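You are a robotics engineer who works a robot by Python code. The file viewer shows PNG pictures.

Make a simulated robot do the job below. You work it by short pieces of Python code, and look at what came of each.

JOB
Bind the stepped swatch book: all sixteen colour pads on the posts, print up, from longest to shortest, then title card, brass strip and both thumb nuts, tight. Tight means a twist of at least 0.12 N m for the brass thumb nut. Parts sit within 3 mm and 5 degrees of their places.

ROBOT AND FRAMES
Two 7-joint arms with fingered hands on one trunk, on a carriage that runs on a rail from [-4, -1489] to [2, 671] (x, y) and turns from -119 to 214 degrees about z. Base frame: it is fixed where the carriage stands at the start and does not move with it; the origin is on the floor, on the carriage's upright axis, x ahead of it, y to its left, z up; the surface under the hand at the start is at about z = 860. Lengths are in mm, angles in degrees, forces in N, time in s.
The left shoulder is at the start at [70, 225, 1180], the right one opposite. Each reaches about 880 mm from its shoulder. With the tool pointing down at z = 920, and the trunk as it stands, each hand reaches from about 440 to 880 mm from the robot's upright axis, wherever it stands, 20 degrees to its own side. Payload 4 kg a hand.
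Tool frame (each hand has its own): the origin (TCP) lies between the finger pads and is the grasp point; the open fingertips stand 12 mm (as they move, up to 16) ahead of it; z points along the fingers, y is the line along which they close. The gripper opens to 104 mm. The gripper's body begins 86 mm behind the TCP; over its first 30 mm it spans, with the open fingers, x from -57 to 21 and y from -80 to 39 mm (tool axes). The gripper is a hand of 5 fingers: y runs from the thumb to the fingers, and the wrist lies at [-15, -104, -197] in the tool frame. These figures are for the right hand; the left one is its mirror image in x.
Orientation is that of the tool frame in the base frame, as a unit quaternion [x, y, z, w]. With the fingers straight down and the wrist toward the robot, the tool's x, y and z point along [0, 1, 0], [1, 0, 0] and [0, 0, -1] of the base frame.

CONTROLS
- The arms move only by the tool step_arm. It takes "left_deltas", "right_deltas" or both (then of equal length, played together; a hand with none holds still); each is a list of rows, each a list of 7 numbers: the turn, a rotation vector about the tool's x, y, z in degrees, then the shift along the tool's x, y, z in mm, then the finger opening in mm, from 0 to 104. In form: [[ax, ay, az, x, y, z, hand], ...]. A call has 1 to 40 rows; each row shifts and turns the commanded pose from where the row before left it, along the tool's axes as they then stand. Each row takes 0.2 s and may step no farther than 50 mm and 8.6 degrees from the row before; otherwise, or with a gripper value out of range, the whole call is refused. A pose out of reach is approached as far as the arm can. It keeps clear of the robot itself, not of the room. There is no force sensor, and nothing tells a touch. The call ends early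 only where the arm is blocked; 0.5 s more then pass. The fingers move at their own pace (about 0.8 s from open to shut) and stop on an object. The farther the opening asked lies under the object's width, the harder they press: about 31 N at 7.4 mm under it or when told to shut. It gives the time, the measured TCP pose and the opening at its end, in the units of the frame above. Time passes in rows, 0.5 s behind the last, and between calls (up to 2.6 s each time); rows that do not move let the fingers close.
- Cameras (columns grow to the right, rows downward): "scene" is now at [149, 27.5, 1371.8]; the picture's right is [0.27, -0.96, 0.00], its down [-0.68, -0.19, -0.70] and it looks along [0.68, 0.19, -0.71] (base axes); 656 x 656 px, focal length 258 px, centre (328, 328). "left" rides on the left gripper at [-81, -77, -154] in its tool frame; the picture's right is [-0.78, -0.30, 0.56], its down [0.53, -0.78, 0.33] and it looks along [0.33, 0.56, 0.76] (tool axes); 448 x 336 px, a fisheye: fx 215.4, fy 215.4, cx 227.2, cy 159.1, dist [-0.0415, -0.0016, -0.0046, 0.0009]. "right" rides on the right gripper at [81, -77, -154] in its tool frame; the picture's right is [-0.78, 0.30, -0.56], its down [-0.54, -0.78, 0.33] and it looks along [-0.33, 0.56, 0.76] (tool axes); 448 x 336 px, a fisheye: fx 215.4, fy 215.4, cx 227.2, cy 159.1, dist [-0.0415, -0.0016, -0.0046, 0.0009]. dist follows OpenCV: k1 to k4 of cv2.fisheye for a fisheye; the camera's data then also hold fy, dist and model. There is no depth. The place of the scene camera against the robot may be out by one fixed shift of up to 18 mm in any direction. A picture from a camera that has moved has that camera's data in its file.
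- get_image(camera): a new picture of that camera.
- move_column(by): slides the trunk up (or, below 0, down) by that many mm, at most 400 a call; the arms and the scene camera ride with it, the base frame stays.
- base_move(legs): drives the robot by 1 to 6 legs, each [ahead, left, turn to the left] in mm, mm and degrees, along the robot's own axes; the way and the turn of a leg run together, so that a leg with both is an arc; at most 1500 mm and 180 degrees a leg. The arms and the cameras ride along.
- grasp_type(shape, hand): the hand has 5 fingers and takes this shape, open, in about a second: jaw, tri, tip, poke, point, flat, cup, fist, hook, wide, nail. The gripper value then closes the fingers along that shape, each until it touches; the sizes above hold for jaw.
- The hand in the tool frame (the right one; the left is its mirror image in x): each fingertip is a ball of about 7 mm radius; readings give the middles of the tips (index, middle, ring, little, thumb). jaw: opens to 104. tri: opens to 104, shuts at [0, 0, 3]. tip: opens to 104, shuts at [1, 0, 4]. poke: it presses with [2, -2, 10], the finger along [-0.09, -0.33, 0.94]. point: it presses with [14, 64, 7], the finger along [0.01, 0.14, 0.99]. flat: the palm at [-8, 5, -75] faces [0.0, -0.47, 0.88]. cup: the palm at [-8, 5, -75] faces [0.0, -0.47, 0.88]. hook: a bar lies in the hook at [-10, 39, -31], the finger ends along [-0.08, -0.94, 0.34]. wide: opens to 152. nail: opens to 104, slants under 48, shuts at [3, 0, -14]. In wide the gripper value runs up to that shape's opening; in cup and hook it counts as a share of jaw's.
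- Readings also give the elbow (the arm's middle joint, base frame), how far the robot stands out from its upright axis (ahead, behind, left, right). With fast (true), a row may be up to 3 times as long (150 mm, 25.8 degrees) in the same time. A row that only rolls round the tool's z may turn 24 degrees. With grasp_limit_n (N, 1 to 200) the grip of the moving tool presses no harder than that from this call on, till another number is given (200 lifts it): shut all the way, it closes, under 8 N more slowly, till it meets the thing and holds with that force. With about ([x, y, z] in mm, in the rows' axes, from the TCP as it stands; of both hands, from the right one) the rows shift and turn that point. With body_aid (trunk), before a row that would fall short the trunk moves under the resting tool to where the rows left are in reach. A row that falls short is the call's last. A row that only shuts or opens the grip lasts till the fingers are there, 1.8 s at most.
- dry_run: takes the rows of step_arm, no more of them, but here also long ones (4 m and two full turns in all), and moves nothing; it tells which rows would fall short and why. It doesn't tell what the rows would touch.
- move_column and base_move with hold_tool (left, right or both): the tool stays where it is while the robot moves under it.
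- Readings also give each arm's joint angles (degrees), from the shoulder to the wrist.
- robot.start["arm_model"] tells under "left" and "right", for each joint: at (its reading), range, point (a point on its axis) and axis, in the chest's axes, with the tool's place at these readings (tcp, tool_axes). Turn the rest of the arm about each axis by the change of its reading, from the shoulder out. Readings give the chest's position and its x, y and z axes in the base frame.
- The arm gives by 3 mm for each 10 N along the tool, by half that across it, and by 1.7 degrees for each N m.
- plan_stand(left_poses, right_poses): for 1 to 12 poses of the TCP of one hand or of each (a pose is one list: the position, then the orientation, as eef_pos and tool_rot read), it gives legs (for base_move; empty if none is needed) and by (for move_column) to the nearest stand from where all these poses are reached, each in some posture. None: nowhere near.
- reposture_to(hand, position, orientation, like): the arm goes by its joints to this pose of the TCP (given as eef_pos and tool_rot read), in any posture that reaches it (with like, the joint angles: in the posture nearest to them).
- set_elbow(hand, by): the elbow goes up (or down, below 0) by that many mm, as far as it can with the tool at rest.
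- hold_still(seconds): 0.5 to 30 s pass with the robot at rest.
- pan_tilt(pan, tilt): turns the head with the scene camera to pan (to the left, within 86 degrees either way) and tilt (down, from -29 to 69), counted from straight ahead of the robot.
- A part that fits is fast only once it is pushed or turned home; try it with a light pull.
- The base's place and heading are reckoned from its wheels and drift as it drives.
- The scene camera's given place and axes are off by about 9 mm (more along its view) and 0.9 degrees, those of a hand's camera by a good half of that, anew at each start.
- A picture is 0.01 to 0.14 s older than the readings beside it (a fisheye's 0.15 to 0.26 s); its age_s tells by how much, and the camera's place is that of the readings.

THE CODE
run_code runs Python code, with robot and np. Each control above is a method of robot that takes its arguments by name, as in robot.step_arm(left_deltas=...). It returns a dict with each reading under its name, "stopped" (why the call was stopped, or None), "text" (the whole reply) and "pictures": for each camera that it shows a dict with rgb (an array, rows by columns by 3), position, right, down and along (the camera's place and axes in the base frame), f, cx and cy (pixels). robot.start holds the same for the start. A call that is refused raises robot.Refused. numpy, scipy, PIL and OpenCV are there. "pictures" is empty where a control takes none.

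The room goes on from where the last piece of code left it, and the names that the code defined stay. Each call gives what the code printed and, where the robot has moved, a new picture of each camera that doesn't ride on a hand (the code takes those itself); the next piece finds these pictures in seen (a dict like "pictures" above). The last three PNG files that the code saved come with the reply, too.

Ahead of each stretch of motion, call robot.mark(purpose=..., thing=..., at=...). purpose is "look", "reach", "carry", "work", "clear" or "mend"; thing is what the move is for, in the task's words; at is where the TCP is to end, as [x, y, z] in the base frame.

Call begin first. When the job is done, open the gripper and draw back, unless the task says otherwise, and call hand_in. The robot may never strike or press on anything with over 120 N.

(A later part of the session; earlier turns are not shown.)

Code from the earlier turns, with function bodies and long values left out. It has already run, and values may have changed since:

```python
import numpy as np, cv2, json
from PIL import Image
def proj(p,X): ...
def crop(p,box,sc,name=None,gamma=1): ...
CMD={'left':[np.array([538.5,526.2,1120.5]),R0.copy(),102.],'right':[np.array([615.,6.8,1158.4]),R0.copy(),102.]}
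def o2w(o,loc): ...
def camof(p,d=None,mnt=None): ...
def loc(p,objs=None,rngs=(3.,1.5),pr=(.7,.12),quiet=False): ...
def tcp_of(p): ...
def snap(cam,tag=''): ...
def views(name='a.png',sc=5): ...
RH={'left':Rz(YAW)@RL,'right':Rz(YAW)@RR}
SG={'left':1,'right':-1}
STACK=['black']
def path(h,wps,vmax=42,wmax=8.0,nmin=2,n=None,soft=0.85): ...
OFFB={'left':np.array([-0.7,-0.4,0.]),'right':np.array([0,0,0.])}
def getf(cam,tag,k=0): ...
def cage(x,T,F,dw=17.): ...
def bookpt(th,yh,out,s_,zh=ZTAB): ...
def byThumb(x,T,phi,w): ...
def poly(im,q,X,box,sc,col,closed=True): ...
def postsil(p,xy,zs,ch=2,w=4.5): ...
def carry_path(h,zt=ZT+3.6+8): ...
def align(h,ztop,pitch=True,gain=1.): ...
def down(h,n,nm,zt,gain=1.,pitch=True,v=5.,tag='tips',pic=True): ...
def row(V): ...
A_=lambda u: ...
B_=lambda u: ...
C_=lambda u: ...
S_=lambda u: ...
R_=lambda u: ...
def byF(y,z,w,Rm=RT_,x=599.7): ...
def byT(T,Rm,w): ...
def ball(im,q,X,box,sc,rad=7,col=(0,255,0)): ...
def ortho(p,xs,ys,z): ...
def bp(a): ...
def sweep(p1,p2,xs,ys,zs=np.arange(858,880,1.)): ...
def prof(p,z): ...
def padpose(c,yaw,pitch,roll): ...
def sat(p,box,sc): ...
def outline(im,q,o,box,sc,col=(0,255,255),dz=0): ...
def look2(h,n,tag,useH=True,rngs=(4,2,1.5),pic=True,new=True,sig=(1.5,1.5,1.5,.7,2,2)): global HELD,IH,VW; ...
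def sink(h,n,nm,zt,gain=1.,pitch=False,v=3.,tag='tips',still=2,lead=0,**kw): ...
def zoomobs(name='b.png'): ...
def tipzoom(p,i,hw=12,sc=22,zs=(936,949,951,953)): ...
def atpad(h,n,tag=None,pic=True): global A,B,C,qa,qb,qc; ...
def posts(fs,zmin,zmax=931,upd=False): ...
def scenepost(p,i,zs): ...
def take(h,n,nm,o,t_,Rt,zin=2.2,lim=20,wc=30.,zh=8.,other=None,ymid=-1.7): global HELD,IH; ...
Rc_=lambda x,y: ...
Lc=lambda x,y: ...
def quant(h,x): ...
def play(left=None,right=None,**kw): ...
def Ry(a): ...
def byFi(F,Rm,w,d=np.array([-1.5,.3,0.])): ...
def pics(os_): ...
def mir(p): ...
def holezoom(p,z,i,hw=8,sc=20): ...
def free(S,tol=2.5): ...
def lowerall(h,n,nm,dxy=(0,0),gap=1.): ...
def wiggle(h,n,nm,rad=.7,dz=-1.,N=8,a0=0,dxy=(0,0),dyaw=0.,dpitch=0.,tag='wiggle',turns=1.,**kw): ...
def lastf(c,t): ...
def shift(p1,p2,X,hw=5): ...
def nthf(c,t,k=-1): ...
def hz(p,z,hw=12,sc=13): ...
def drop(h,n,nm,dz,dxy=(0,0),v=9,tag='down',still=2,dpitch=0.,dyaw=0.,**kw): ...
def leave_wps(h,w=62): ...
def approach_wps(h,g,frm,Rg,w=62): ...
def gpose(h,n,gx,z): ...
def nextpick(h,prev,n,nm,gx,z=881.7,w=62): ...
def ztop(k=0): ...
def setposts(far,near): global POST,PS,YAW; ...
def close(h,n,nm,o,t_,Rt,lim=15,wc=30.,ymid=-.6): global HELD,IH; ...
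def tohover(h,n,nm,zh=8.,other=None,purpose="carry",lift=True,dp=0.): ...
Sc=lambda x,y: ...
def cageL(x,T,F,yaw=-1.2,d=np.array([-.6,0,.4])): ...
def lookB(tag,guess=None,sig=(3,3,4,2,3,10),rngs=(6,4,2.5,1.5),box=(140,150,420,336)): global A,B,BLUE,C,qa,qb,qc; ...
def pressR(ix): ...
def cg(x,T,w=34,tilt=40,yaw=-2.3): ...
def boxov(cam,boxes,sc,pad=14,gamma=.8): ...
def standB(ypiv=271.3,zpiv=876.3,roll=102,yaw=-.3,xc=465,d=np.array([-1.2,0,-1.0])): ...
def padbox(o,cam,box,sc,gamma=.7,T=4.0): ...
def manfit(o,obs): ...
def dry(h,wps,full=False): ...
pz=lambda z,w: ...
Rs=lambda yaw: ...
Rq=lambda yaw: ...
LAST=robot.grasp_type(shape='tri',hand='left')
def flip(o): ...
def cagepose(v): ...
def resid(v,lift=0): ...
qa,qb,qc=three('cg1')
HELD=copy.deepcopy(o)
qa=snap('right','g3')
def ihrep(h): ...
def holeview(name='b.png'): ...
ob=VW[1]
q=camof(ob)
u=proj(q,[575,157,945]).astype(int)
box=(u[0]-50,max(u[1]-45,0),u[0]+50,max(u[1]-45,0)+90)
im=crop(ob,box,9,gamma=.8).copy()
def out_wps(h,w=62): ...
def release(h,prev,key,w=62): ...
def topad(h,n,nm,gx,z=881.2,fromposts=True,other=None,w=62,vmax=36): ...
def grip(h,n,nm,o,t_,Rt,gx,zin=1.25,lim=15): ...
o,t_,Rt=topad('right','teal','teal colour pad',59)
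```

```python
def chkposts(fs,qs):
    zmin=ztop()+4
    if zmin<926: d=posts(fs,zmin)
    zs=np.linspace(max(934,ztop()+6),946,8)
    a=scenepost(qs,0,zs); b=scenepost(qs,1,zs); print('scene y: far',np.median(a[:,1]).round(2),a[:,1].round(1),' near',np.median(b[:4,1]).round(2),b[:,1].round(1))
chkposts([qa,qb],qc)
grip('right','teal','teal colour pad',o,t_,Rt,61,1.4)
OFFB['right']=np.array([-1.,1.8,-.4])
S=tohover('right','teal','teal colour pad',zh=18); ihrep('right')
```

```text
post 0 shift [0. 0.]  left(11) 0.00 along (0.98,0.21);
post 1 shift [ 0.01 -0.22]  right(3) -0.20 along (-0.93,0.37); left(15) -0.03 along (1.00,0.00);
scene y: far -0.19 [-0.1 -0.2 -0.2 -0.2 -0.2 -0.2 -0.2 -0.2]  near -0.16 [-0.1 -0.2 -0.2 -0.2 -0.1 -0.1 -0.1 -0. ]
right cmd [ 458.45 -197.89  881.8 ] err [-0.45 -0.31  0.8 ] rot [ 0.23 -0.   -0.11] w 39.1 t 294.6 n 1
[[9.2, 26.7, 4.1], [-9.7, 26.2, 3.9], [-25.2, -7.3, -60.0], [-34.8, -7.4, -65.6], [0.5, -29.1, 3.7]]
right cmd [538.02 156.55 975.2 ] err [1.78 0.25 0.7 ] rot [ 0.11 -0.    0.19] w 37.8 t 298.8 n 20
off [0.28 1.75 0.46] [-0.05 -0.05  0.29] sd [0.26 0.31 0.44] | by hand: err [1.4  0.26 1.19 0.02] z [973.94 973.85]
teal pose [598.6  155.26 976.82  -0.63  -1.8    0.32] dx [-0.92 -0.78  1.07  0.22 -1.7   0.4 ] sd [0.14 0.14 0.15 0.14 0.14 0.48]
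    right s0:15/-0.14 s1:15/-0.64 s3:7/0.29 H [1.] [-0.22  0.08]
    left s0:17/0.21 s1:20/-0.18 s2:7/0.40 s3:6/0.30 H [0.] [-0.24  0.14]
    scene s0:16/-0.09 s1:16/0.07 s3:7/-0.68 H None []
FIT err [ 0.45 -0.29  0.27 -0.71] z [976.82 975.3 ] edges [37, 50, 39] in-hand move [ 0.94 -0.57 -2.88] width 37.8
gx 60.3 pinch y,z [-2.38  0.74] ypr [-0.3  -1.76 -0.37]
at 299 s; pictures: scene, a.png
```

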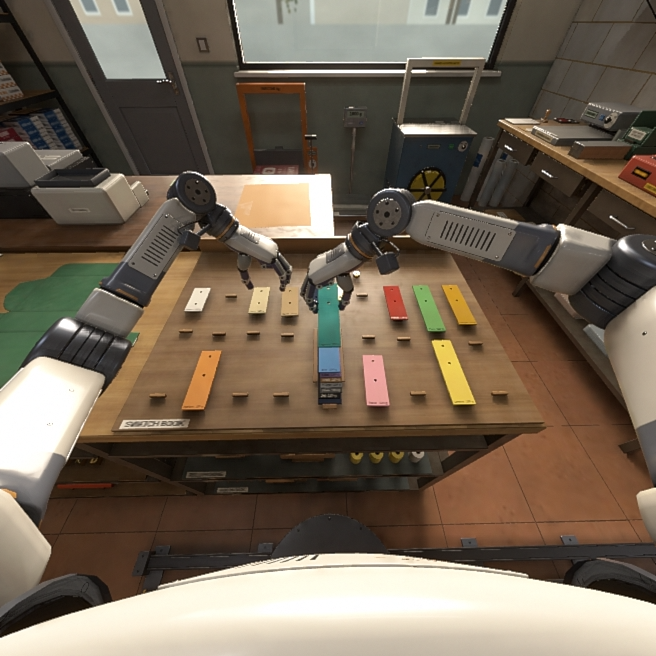

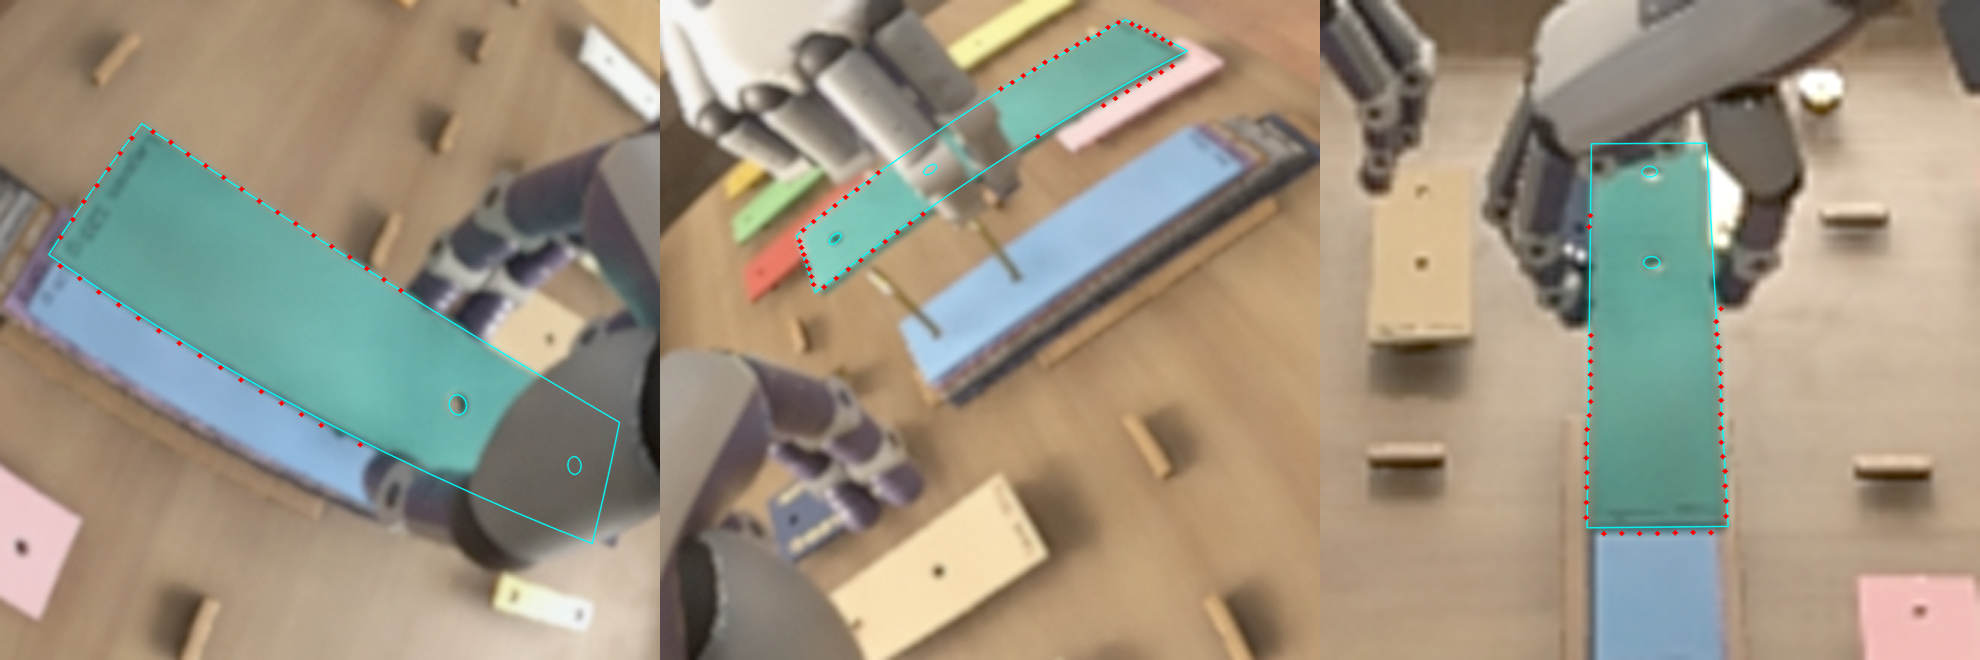

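```python
def enter(h,n,nm):
    S=sink(h,n,nm,956.8,pitch=True,v=7,pic=False)
    if np.abs(S['err']).max()>2.6 or min(S['cnt'][:2])<15 or S['z'].min()<955.2: views(); holeview(); print('CHECK'); return S,False
    S=sink(h,n,nm,951.4,lead=1,v=2.5,useH=False); ihrep(h); holeview()
    return S,(S['z'].max()<953.5 and np.abs(S['dz']).max()<1.2)
S,ok=enter('right','teal','teal colour pad'); print(ok)
```

```text
corr [ -0.33   0.82 -18.12] [ 0.03  1.8  -0.51]
right cmd [537.7  157.37 957.08] err [ 1.6   0.33 -0.08] rot [ 0.11  0.14 -0.11] w 37.8 t 299.9 n 5
off [0.09 1.63 0.79] [-0.01  0.1  -0.02] sd [0.22 0.28 0.37] | by hand: err [-0.11 -0.45 -0.31 -0.18] z [956.97 957.1 ]
teal pose [598.19 155.26 956.93  -1.27   0.2    1.03] dx [ 0.15 -0.03  0.02  0.18  0.05  0.69] sd [0.14 0.14 0.16 0.13 0.15 0.47]
    right s0:15/-0.13 s1:16/-0.61 s3:7/0.25 H [1.] [-0.12  0.15]
    left s0:21/0.13 s1:19/-0.16 s2:7/0.47 s3:7/0.81 H [0.] [-0.27 -0.04]
    scene s0:16/0.09 s1:16/0.20 s3:7/-0.81 H None []
FIT err [ 0.04 -0.29 -0.17 -0.18] z [956.93 957.1 ] edges [38, 54, 39] in-hand move [-0.15  0.16  0.04] width 37.8
corr [ 0.06  0.15 -5.61] [-0.    0.    0.14]
right cmd [537.75 157.52 951.46] err [1.25 1.38 0.94] rot [ 0.11  0.14 -0.25] w 37.8 t 301.2 n 6
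off [-0.36  2.23  0.63] [-0.06  0.1  -0.1 ] sd [0.2  0.27 0.36] | by hand: err [-0.36  0.51 -0.56  0.58] z [951.16 951.32]
teal pose [597.72 155.84 950.8   -1.33   0.22   1.51] dx [-0.07 -0.1  -0.34 -0.12  0.02  0.52] sd [0.19 0.23 0.22 0.19 0.2  0.49]
    right s0:15/-0.18 s1:16/-0.48 s3:7/0.15 H None []
    left s0:20/-0.19 s1:19/-0.13 s2:5/0.31 s3:5/0.77 H None []
    scene s0:15/0.13 s1:16/0.15 s3:7/-0.54 H None []
FIT err [-0.43  0.29 -0.63  0.46] z [950.8  950.98] edges [38, 49, 38] in-hand move [ 0.05 -0.23  0.36] width 37.8
gx 60.4 pinch y,z [-2.51  1.07] ypr [-0.36 -1.68 -1.58]
True
at 301 s; pictures: scene, a.png, b.png
```

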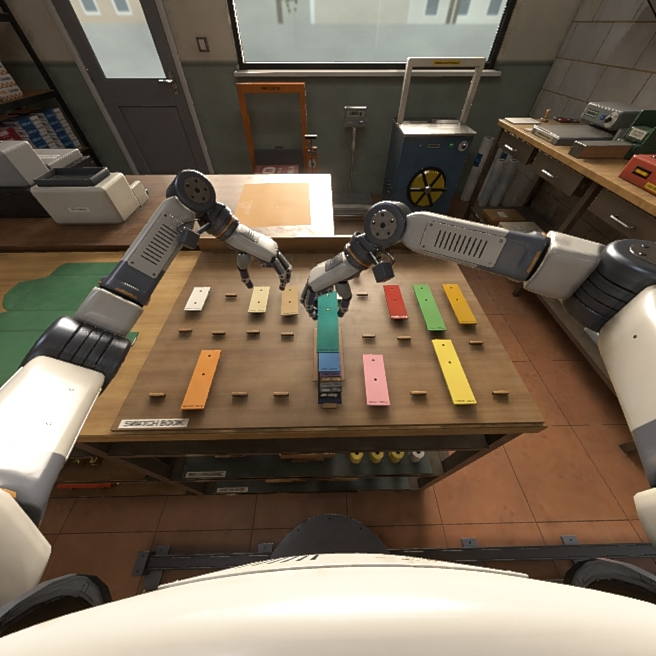

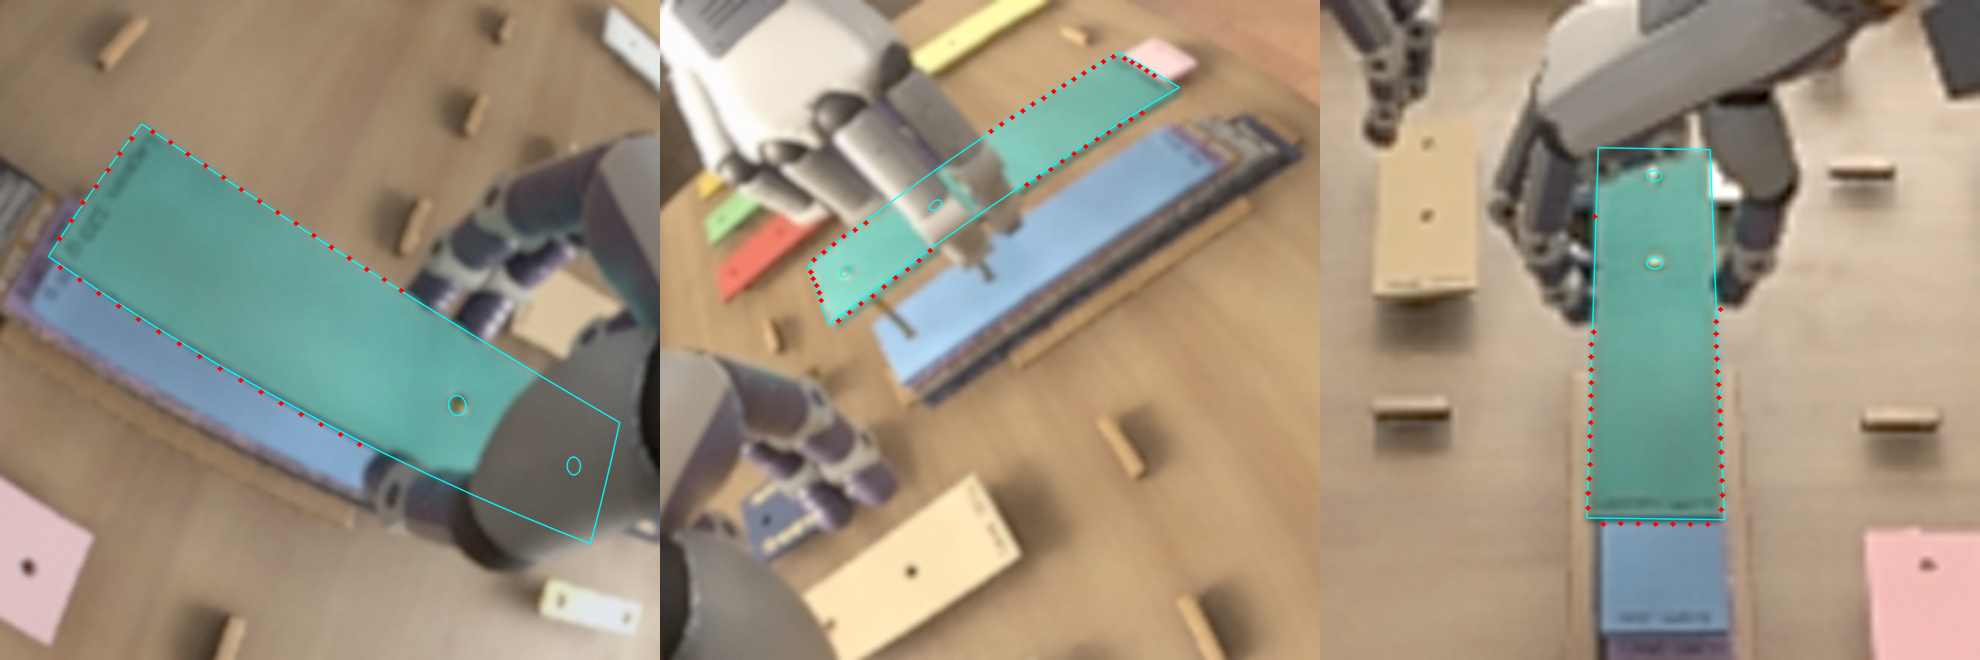

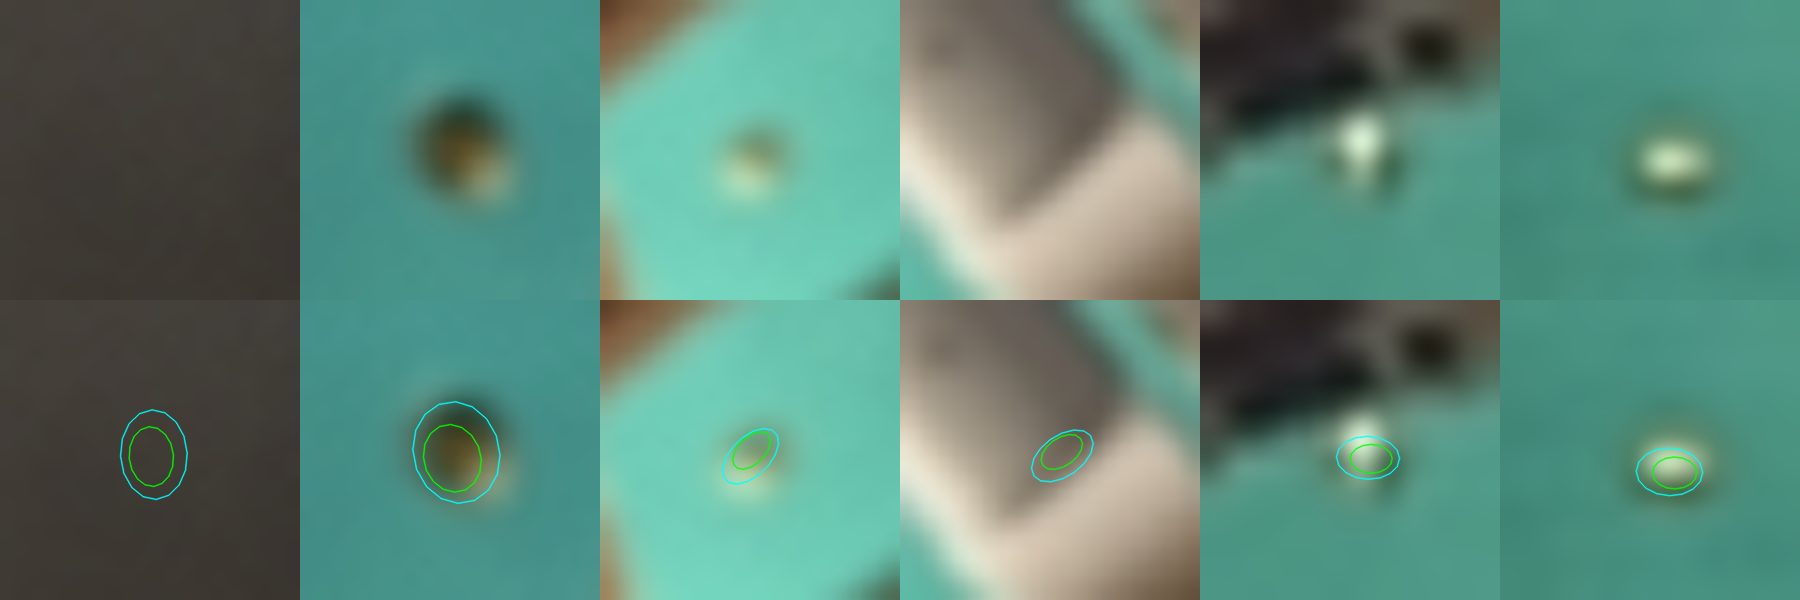

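```python
KW=dict(useH=False,rngs=(6,3,1.5),sig=(2,2,3,1,4,2))
def ledge(h,n,nm):
    S=sink(h,n,nm,935.9,v=6,tag='ledge',pic=False,**KW); ihrep(h)
    if not free(S,4.5) or np.abs(S['err']).max()>1.3: views(); holeview(); print('CHECK'); return S,False
    S=sink(h,n,nm,931.6,pitch=True,lead=1,v=1.1,tag='past',**KW); ihrep(h); holeview()
    return S,(S['z'].max()<933.4 and min(S['cnt'][:2])>=15)
S,ok=ledge('right','teal','teal colour pad'); print(ok)
```

```text
corr [  0.52  -0.5  -14.99] [ 0.  -0.   0.2]
right cmd [538.27 157.02 936.48] err [-0.97  0.48  1.42] rot [0.12 0.14 0.13] w 38.0 t 302.3 n 5
off [-1.27  1.28  0.79] [-0.01  0.11  0.16] sd [0.2  0.25 0.48] | by hand: err [-0.79 -0.68 -0.99 -0.89] z [935.95 936.15]
teal pose [597.34 155.28 939.24  -0.55  -2.88   0.23] dx [ 0.05  0.06  0.01  0.33 -3.11 -1.33] sd [0.26 0.23 0.27 0.2  0.25 0.58]
    right s0:16/0.11 s1:15/0.92 s3:4/-0.24 H None []
    left s0:16/0.96 s1:16/0.01 s2:7/0.10 s3:7/0.23 H None []
    scene s0:16/-0.69 s1:17/-0.04 H None []
FIT err [-0.81 -0.27 -0.96 -0.76] z [939.24 936.82] edges [35, 46, 33] in-hand move [ 0.14  0.4  -3.29] width 38.0
gx 60.4 pinch y,z [-2.45  1.05] ypr [-0.69 -4.79 -0.24]
corr [ 0.92  0.89 -4.61] [ 0.04  2.88 -0.59]
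right cmd [539.19 157.91 931.86] err [0.91 2.19 2.94] rot [-0.02 -0.1  -0.09] w 37.9 t 304.0 n 8
Traceback (most recent call last):
  File "code203", line 5, in ledge
    S=sink(h,n,nm,931.6,pitch=True,lead=1,v=1.1,tag='past',**KW); ihrep(h); holeview()
  File "code97", line 10, in sink
    play(**{h:pl+[pl[-1]]*still})
    ~~~~^^^^^^^^^^^^^^^^^^^^^^^^^
  File "code108", line 14, in play
    def play(left=None,right=None,**kw): return _play1(left=quant('left',left),right=quant('right',right),**kw)
                                                ~~~~~~^^^^^^^^^^^^^^^^^^^^^^^^^^^^^^^^^^^^^^^^^^^^^^^^^^^^^^^^^
  File "code39", line 9, in play
    if e>tol or er>tol*.4 or r['stopped']: raise Off('%s is off by %.1f mm, %.1f deg'%(h,e,er))
                                           ^^^^^^^^^^^^^^^^^^^^^^^^^^^^^^^^^^^^^^^^^^^^^^^^^^^^
Off: right is off by 3.8 mm, 0.1 deg
at 304 s; pictures: scene
```

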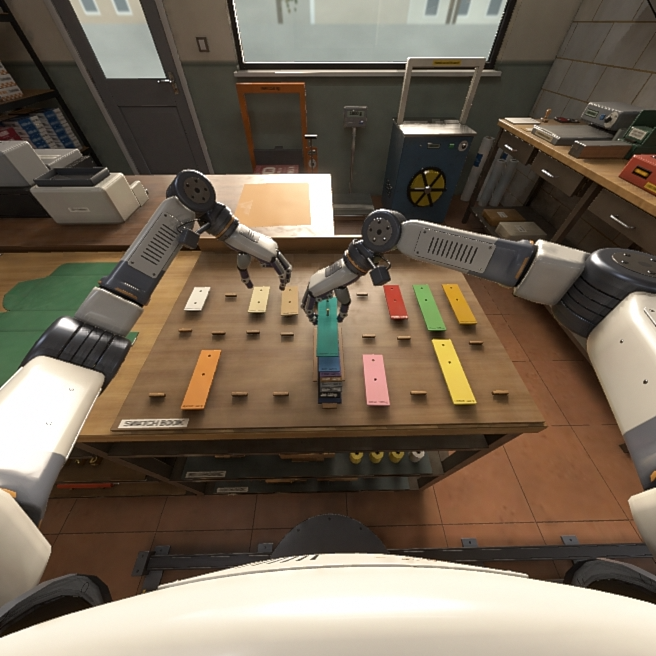

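```python
S=look2('right','teal','past',**KW); ihrep('right'); holeview()
```

```text
off [-0.14  2.19  1.24] [-0.01  0.02  0.  ] sd [0.19 0.26 0.48] | by hand: err [1.22 0.74 1.02 0.87] z [932.14 932.07]
teal pose [599.16 156.03 930.55  -1.51   2.03   0.85] dx [-0.17 -0.03  0.64 -0.22  2.12  0.63] sd [0.2  0.24 0.3  0.21 0.26 0.57]
    right s0:15/0.02 s1:13/1.56 s3:7/0.20 H None []
    left s0:21/0.24 s1:14/0.18 s2:5/0.65 s3:7/-0.04 H None []
    scene s0:17/0.07 s1:16/-0.47 s3:4/0.58 H None []
FIT err [1.01 0.48 0.84 0.8 ] z [930.55 932.26] edges [35, 47, 37] in-hand move [ 0.08 -0.27  1.6 ] width 37.9
gx 60.2 pinch y,z [-2.48  0.42] ypr [-0.47 -2.68 -0.89]
at 304 s; pictures: a.png, b.png
```

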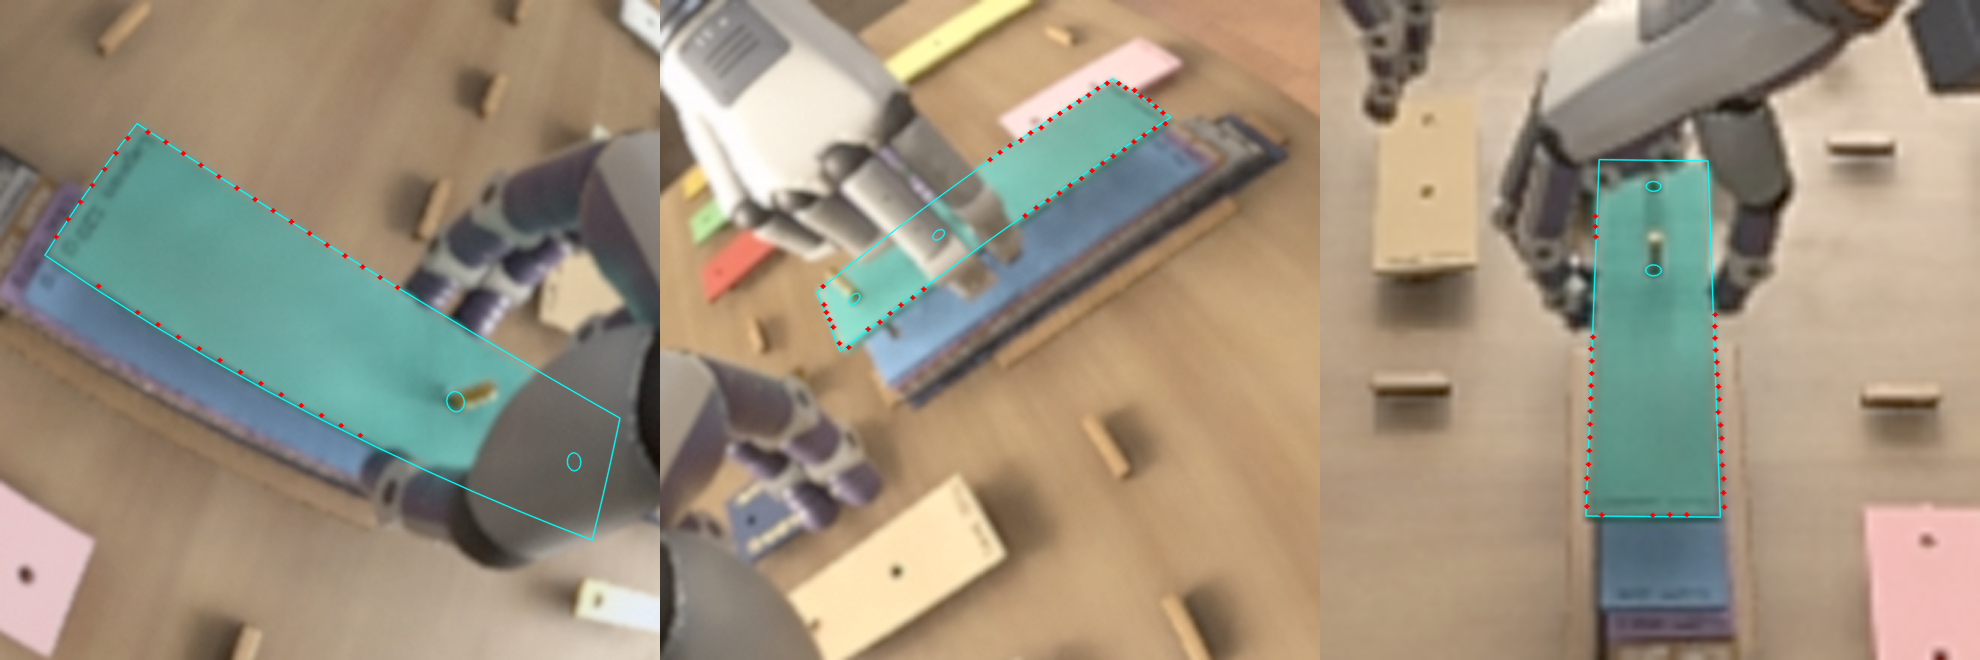

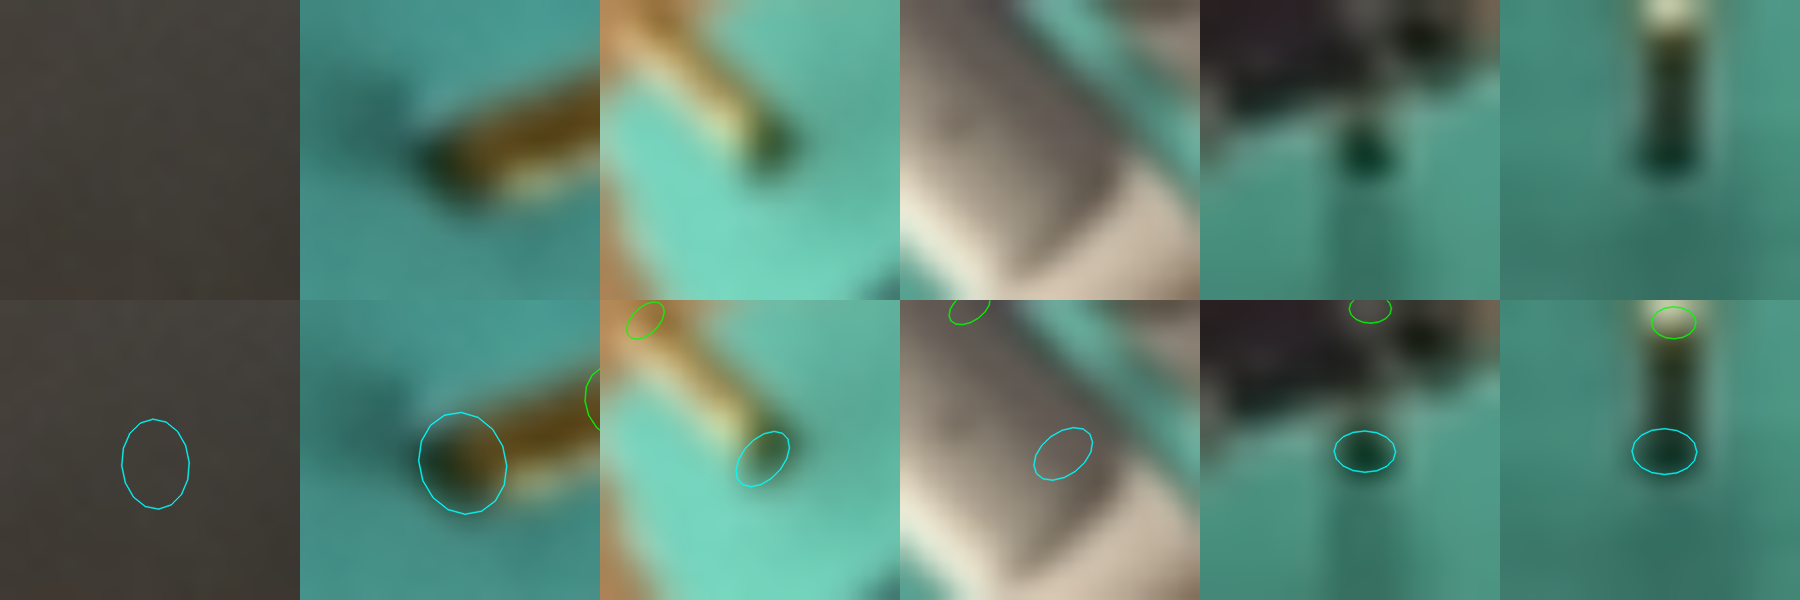

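```python
fs=[getf('right','tips',-1),getf('right','ledge',-1),getf('right','past',-1)]
ims=[]
for p in fs:
    im=crop(p,(90,105,160,175),8,gamma=.8).copy()
    for k in range(0,560,80): cv2.line(im,(k,0),(k,559),(255,255,255),1); cv2.line(im,(0,k),(559,k),(255,255,255),1)
    ims.append(im)
ims2=[]
for p in fs:
    im=crop(p,(170,170,240,240),8,gamma=.8).copy()
    for k in range(0,560,80): cv2.line(im,(k,0),(k,559),(255,255,255),1); cv2.line(im,(0,k),(559,k),(255,255,255),1)
    ims2.append(im)
Image.fromarray(np.vstack([np.hstack(ims),np.hstack(ims2)])).save('a.png')
print(scenepost(VW[2],1,np.linspace(938,946,5))[:,1])
```

```text
[0.21 0.12 0.1  0.08 0.09]
at 304 s; pictures: a.png
```

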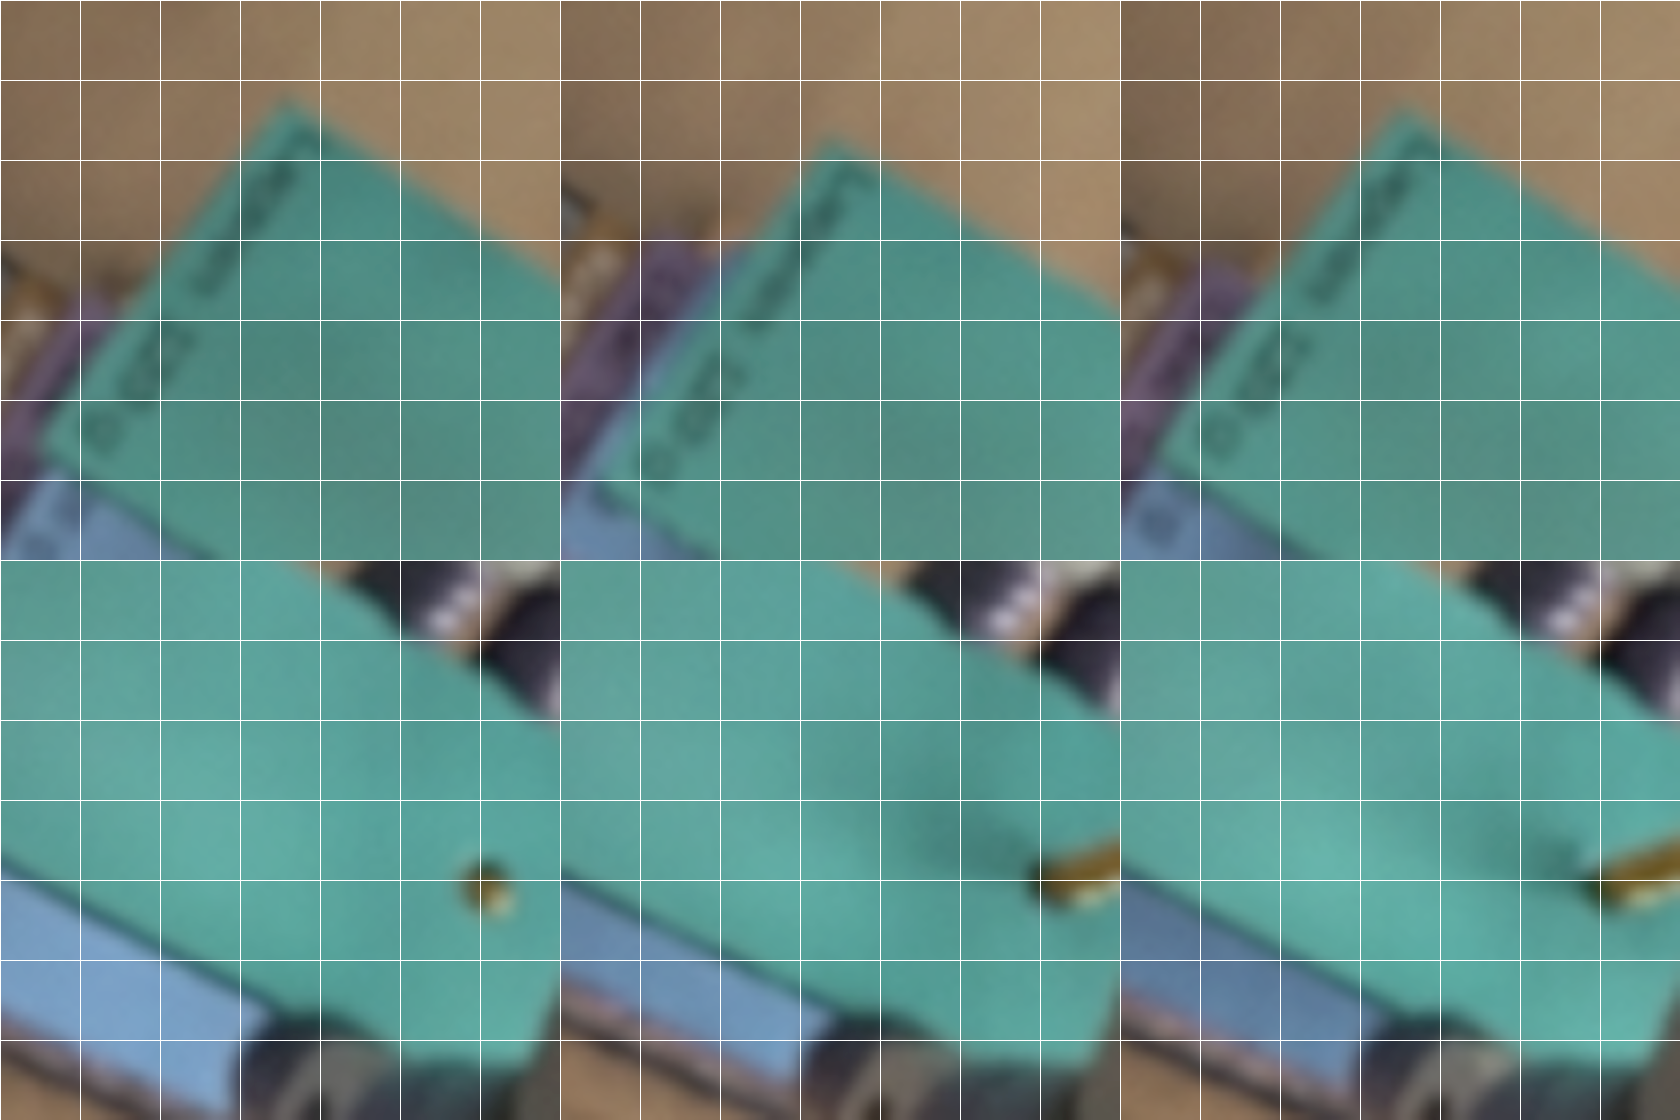

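```python
def down(h,n,nm,gap=1.0,first=True):
    zt=ztop(1)+gap; z0=o2w(HELD,[-24,0,0])[2]
    if z0-zt>20:
        S=sink(h,n,nm,(z0+zt)/2,gain=.7,pitch=True,v=6,tag='mid',pic=False,**KW); ihrep(h)
        if not free(S,4.5) or np.abs(S['err']).max()>1.5: views(); holeview(); print('CHECK'); return S,False
    S=sink(h,n,nm,zt,gain=.6,pitch=True,v=6,tag='down',**KW); ihrep(h); print('want',zt,'tail',o2w(HELD,[HELD['e']-HELD['L'],0,0])[2])
    return S,(abs(S['z'].mean()-zt)<2.2 and min(S['cnt'][:2])>=12)
S,ok=down('right','teal','teal colour pad'); print(ok)
```

```text
corr [ -0.69  -0.61 -16.  ] [-0.03 -1.42  0.26]
right cmd [538.5  157.29 915.86] err [-0.4   1.11  1.14] rot [ 0.11 -0.05 -0.24] w 37.9 t 305.1 n 5
off [-0.45  2.3   0.09] [-0.01 -0.08 -0.22] sd [0.17 0.25 0.53] | by hand: err [ 0.05  0.03 -0.14  0.31] z [915.   915.42]
teal pose [598.33 155.54 915.21  -1.47   0.3   -0.43] dx [ 0.13 -0.03 -0.   -0.01 -0.21 -1.29] sd [0.21 0.24 0.31 0.2  0.27 0.55]
    right s0:15/0.04 s1:16/0.27 s3:7/0.54 H None []
    left s0:22/0.13 s1:14/0.01 s2:6/0.52 s3:7/-0.40 H None []
    scene s0:16/-0.36 s1:13/-0.72 s3:7/0.06 H None []
FIT err [ 0.18 -0.01 -0.01  0.28] z [915.21 915.47] edges [38, 49, 36] in-hand move [-0.12 -0.04 -0.22] width 37.9
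gx 60.4 pinch y,z [-2.51  0.42] ypr [-0.46 -2.88  0.4 ]
corr [ -0.07  -0.21 -14.25] [-0.   -0.18  0.2 ]
right cmd [538.43 157.09 901.61] err [0.97 1.81 0.79] rot [0.12 0.12 0.02] w 37.7 t 306.2 n 5
off [-0.99  2.56  0.3 ] [0.01 0.16 0.11] sd [0.14 0.22 0.47] | by hand: err [-0.39  0.59 -0.6   0.44] z [901.11 901.42]
teal pose [597.96 156.12 900.77  -0.94   0.78  -0.27] dx [ 0.21 -0.03  0.1   0.01  0.43  0.15] sd [0.2  0.24 0.34 0.2  0.29 0.57]
    right s0:15/0.06 s1:16/0.35 s3:7/0.19 H None []
    left s0:20/0.26 s1:14/0.05 s2:4/0.37 s3:7/-0.23 H None []
    scene s0:14/-0.66 s1:13/-1.05 s3:7/0.09 H None []
FIT err [-0.19  0.57 -0.39  0.41] z [900.77 901.43] edges [38, 45, 34] in-hand move [-0.23 -0.02  0.33] width 37.7
gx 60.6 pinch y,z [-2.54  0.32] ypr [-0.47 -2.46  0.25]
want 901.2 tail 903.0226162769475
True
at 306 s; pictures: scene, a.png
```

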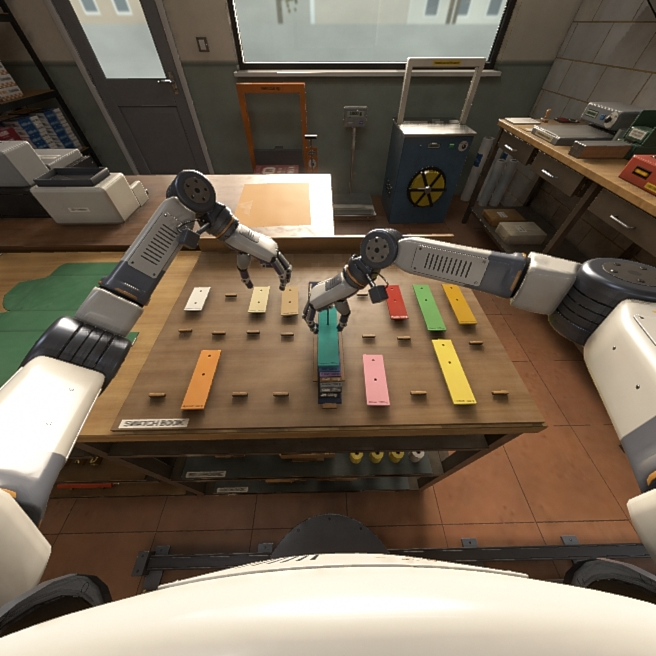

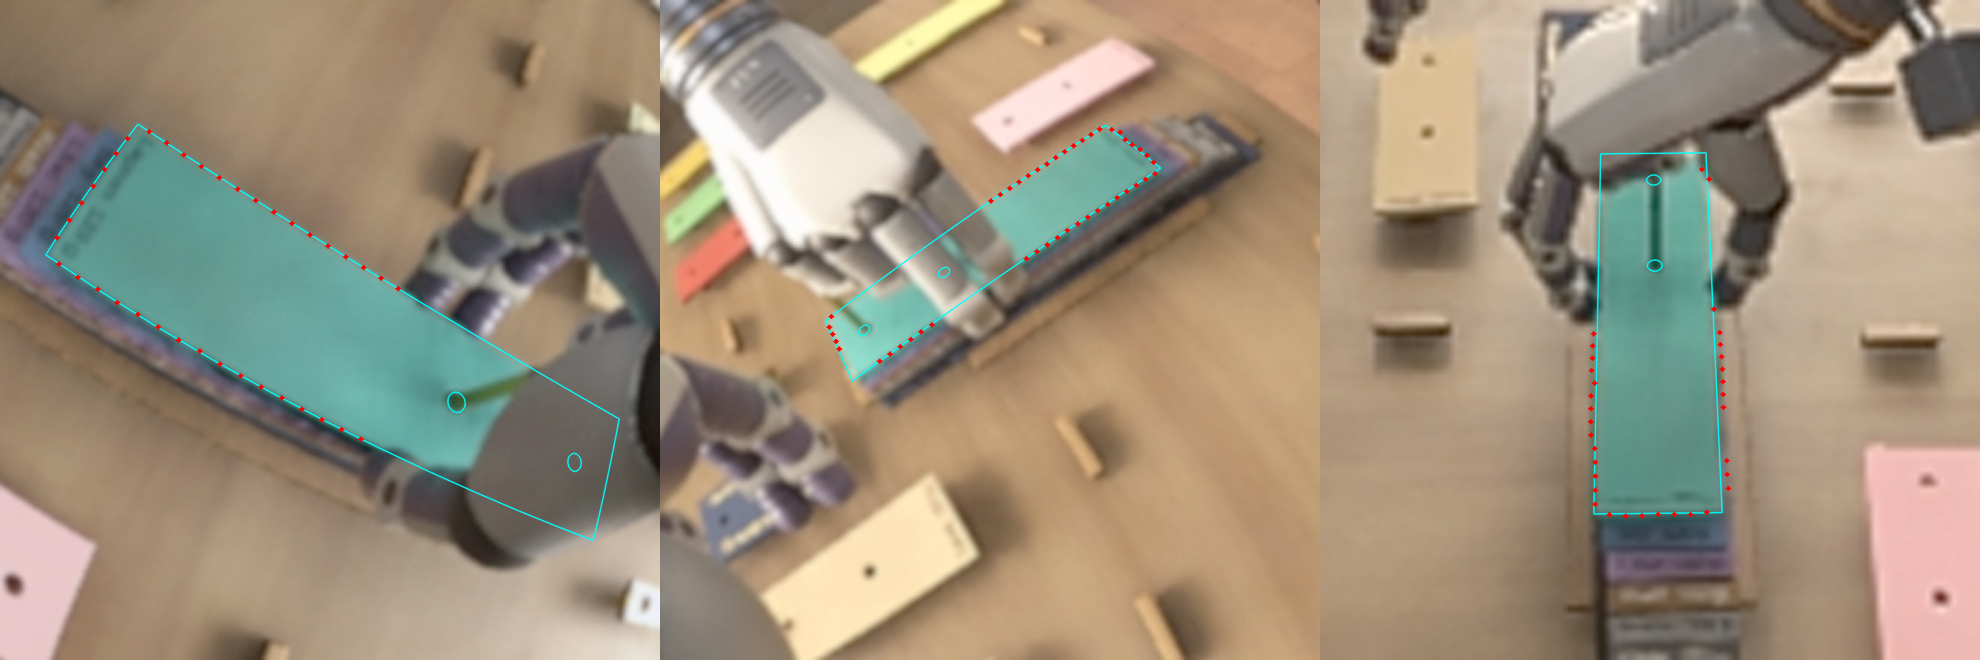

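```python
release('right','teal colour pad','teal')
o,t_,Rt=topad('right','green','green colour pad',59,z=881.1)
chkposts([qa,qb],qc)
```

```text
right cmd [538.43 157.09 901.61] err [0.97 1.51 0.59] rot [0.12 0.12 0.02] w 63.3 t 307.5 n 1
right cmd [ 639.69 -113.74  881.7 ] err [-0.19  0.34 -0.3 ] rot [ 0.11 -0.   -0.11] w 63.3 t 311.2 n 18
right at green d [-2.21 -0.27 -0.92  0.01 -0.01 -0.02] sd [0.09 0.07 0.15 0.06 0.07 0.04] n 189 rms 0.52
left at green d [ 1.04 -0.1   1.2   0.08 -0.12 -0.04] sd [0.31 0.22 0.42 0.08 0.08 0.04] n 144 rms 0.35
scene at green d [-0.29  0.22 -0.08  0.01 -0.01 -0.05] sd [0.51 0.56 0.43 0.04 0.05 0.03] n 362 rms 0.26
off [-2.09 -0.36 -0.37]
green pose [ 697.   -115.06  880.22   -0.34   -0.04   -0.03] dx [-0.07  0.22  0.15  0.02 -0.04 -0.03] sd [0.18 0.16 0.22 0.25 0.18 0.28]
    right s0:13/0.03 s1:14/0.23 s3:7/0.03 H None []
    left s2:5/0.11 s3:7/-0.06 H None []
    scene s0:19/0.15 s1:24/-0.04 s3:7/0.12 H None []
in hand [-59.41  -0.78   1.15]
post 0 shift [-0. -0.]  left(10) -0.00 along (0.98,0.21);
post 1 shift [-0.6  -0.21]  right(7) 1.22 along (-1.00,-0.03); left(10) -0.05 along (1.00,0.00);
scene y: far 0.83 [0.9 0.9 0.8 0.7 0.7 0.8 0.8 0.8]  near 0.11 [0.2 0.1 0.1 0.1 0.  0.  0.  0.1]
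at 311 s; pictures: scene, a.png
```

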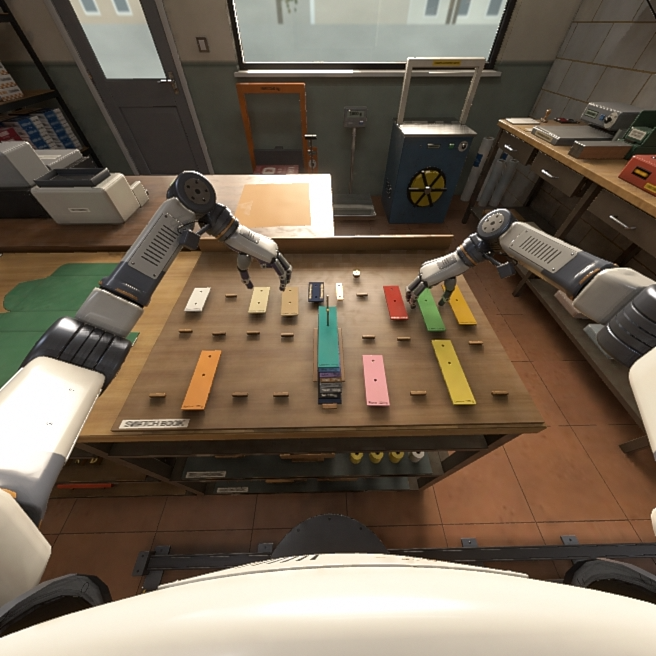

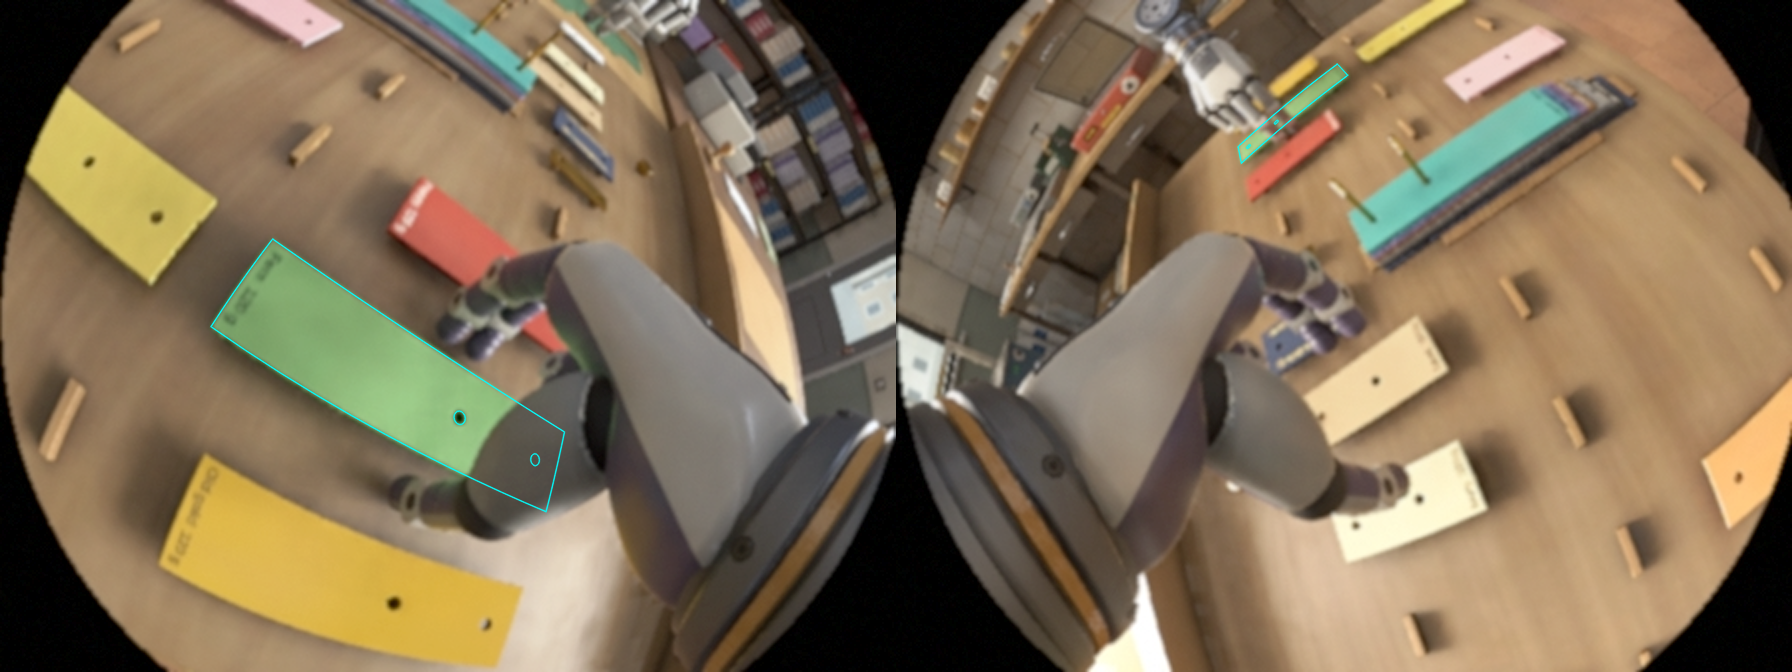

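```python
def postpic(fs,name='a.png'):
    ims=[]
    for p in fs:
        q_=camof(p); box=(314,291,342,325); im=crop(q_,box,20).copy()
        for p_ in PS:
            for z0,z1 in((ztop(),ztop()+3),(925,928),(952,958)): poly(im,q_,[[p_[0],p_[1],z0],[p_[0],p_[1],z1]],box,20,(255,0,0),closed=False)
        ims.append(im)
    Image.fromarray(np.hstack(ims)).save(name)
q0=getf('scene','at teal'); postpic([q0,qc])
for X in([597.4,155.5,951],[597.4,155.5,940],[549.3,156.5,951],[549.3,156.5,935],[372,157,873],[610,178,872],[610,133,872]):
    print(X,shift(q0,qc,X,3), shift(getf('left','at teal'),qb,X,5))
```

```text
[597.4, 155.5, 951] (array([0.34, 0.78]), np.float32(0.065158084)) (array([0.12, 0.22]), np.float32(0.018598426))
[597.4, 155.5, 940] (array([0.08, 0.68]), np.float32(0.077660166)) (array([0.03, 0.5 ]), np.float32(0.028254883))
[549.3, 156.5, 951] (array([-0.24,  0.3 ]), np.float32(0.10847816)) (array([-0.22, -0.02]), np.float32(0.019483766))
[549.3, 156.5, 935] (array([-4.81,  0.36]), np.float32(0.045357987)) (array([-0.12,  0.1 ]), np.float32(0.027313802))
[372, 157, 873] (array([ 0.47, -2.33]), np.float32(0.2469339)) (array([0.08, 0.15]), np.float32(0.01560422))
[610, 178, 872] (array([ 5.96, -0.51]), np.float32(0.09802699)) (array([ 0.08, -0.05]), np.float32(0.03534592))
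[610, 133, 872] (array([14.6 ,  0.92]), np.float32(0.07603535)) (array([ 0.63, -3.93]), np.float32(0.035046108))
at 311 s; pictures: a.png
```

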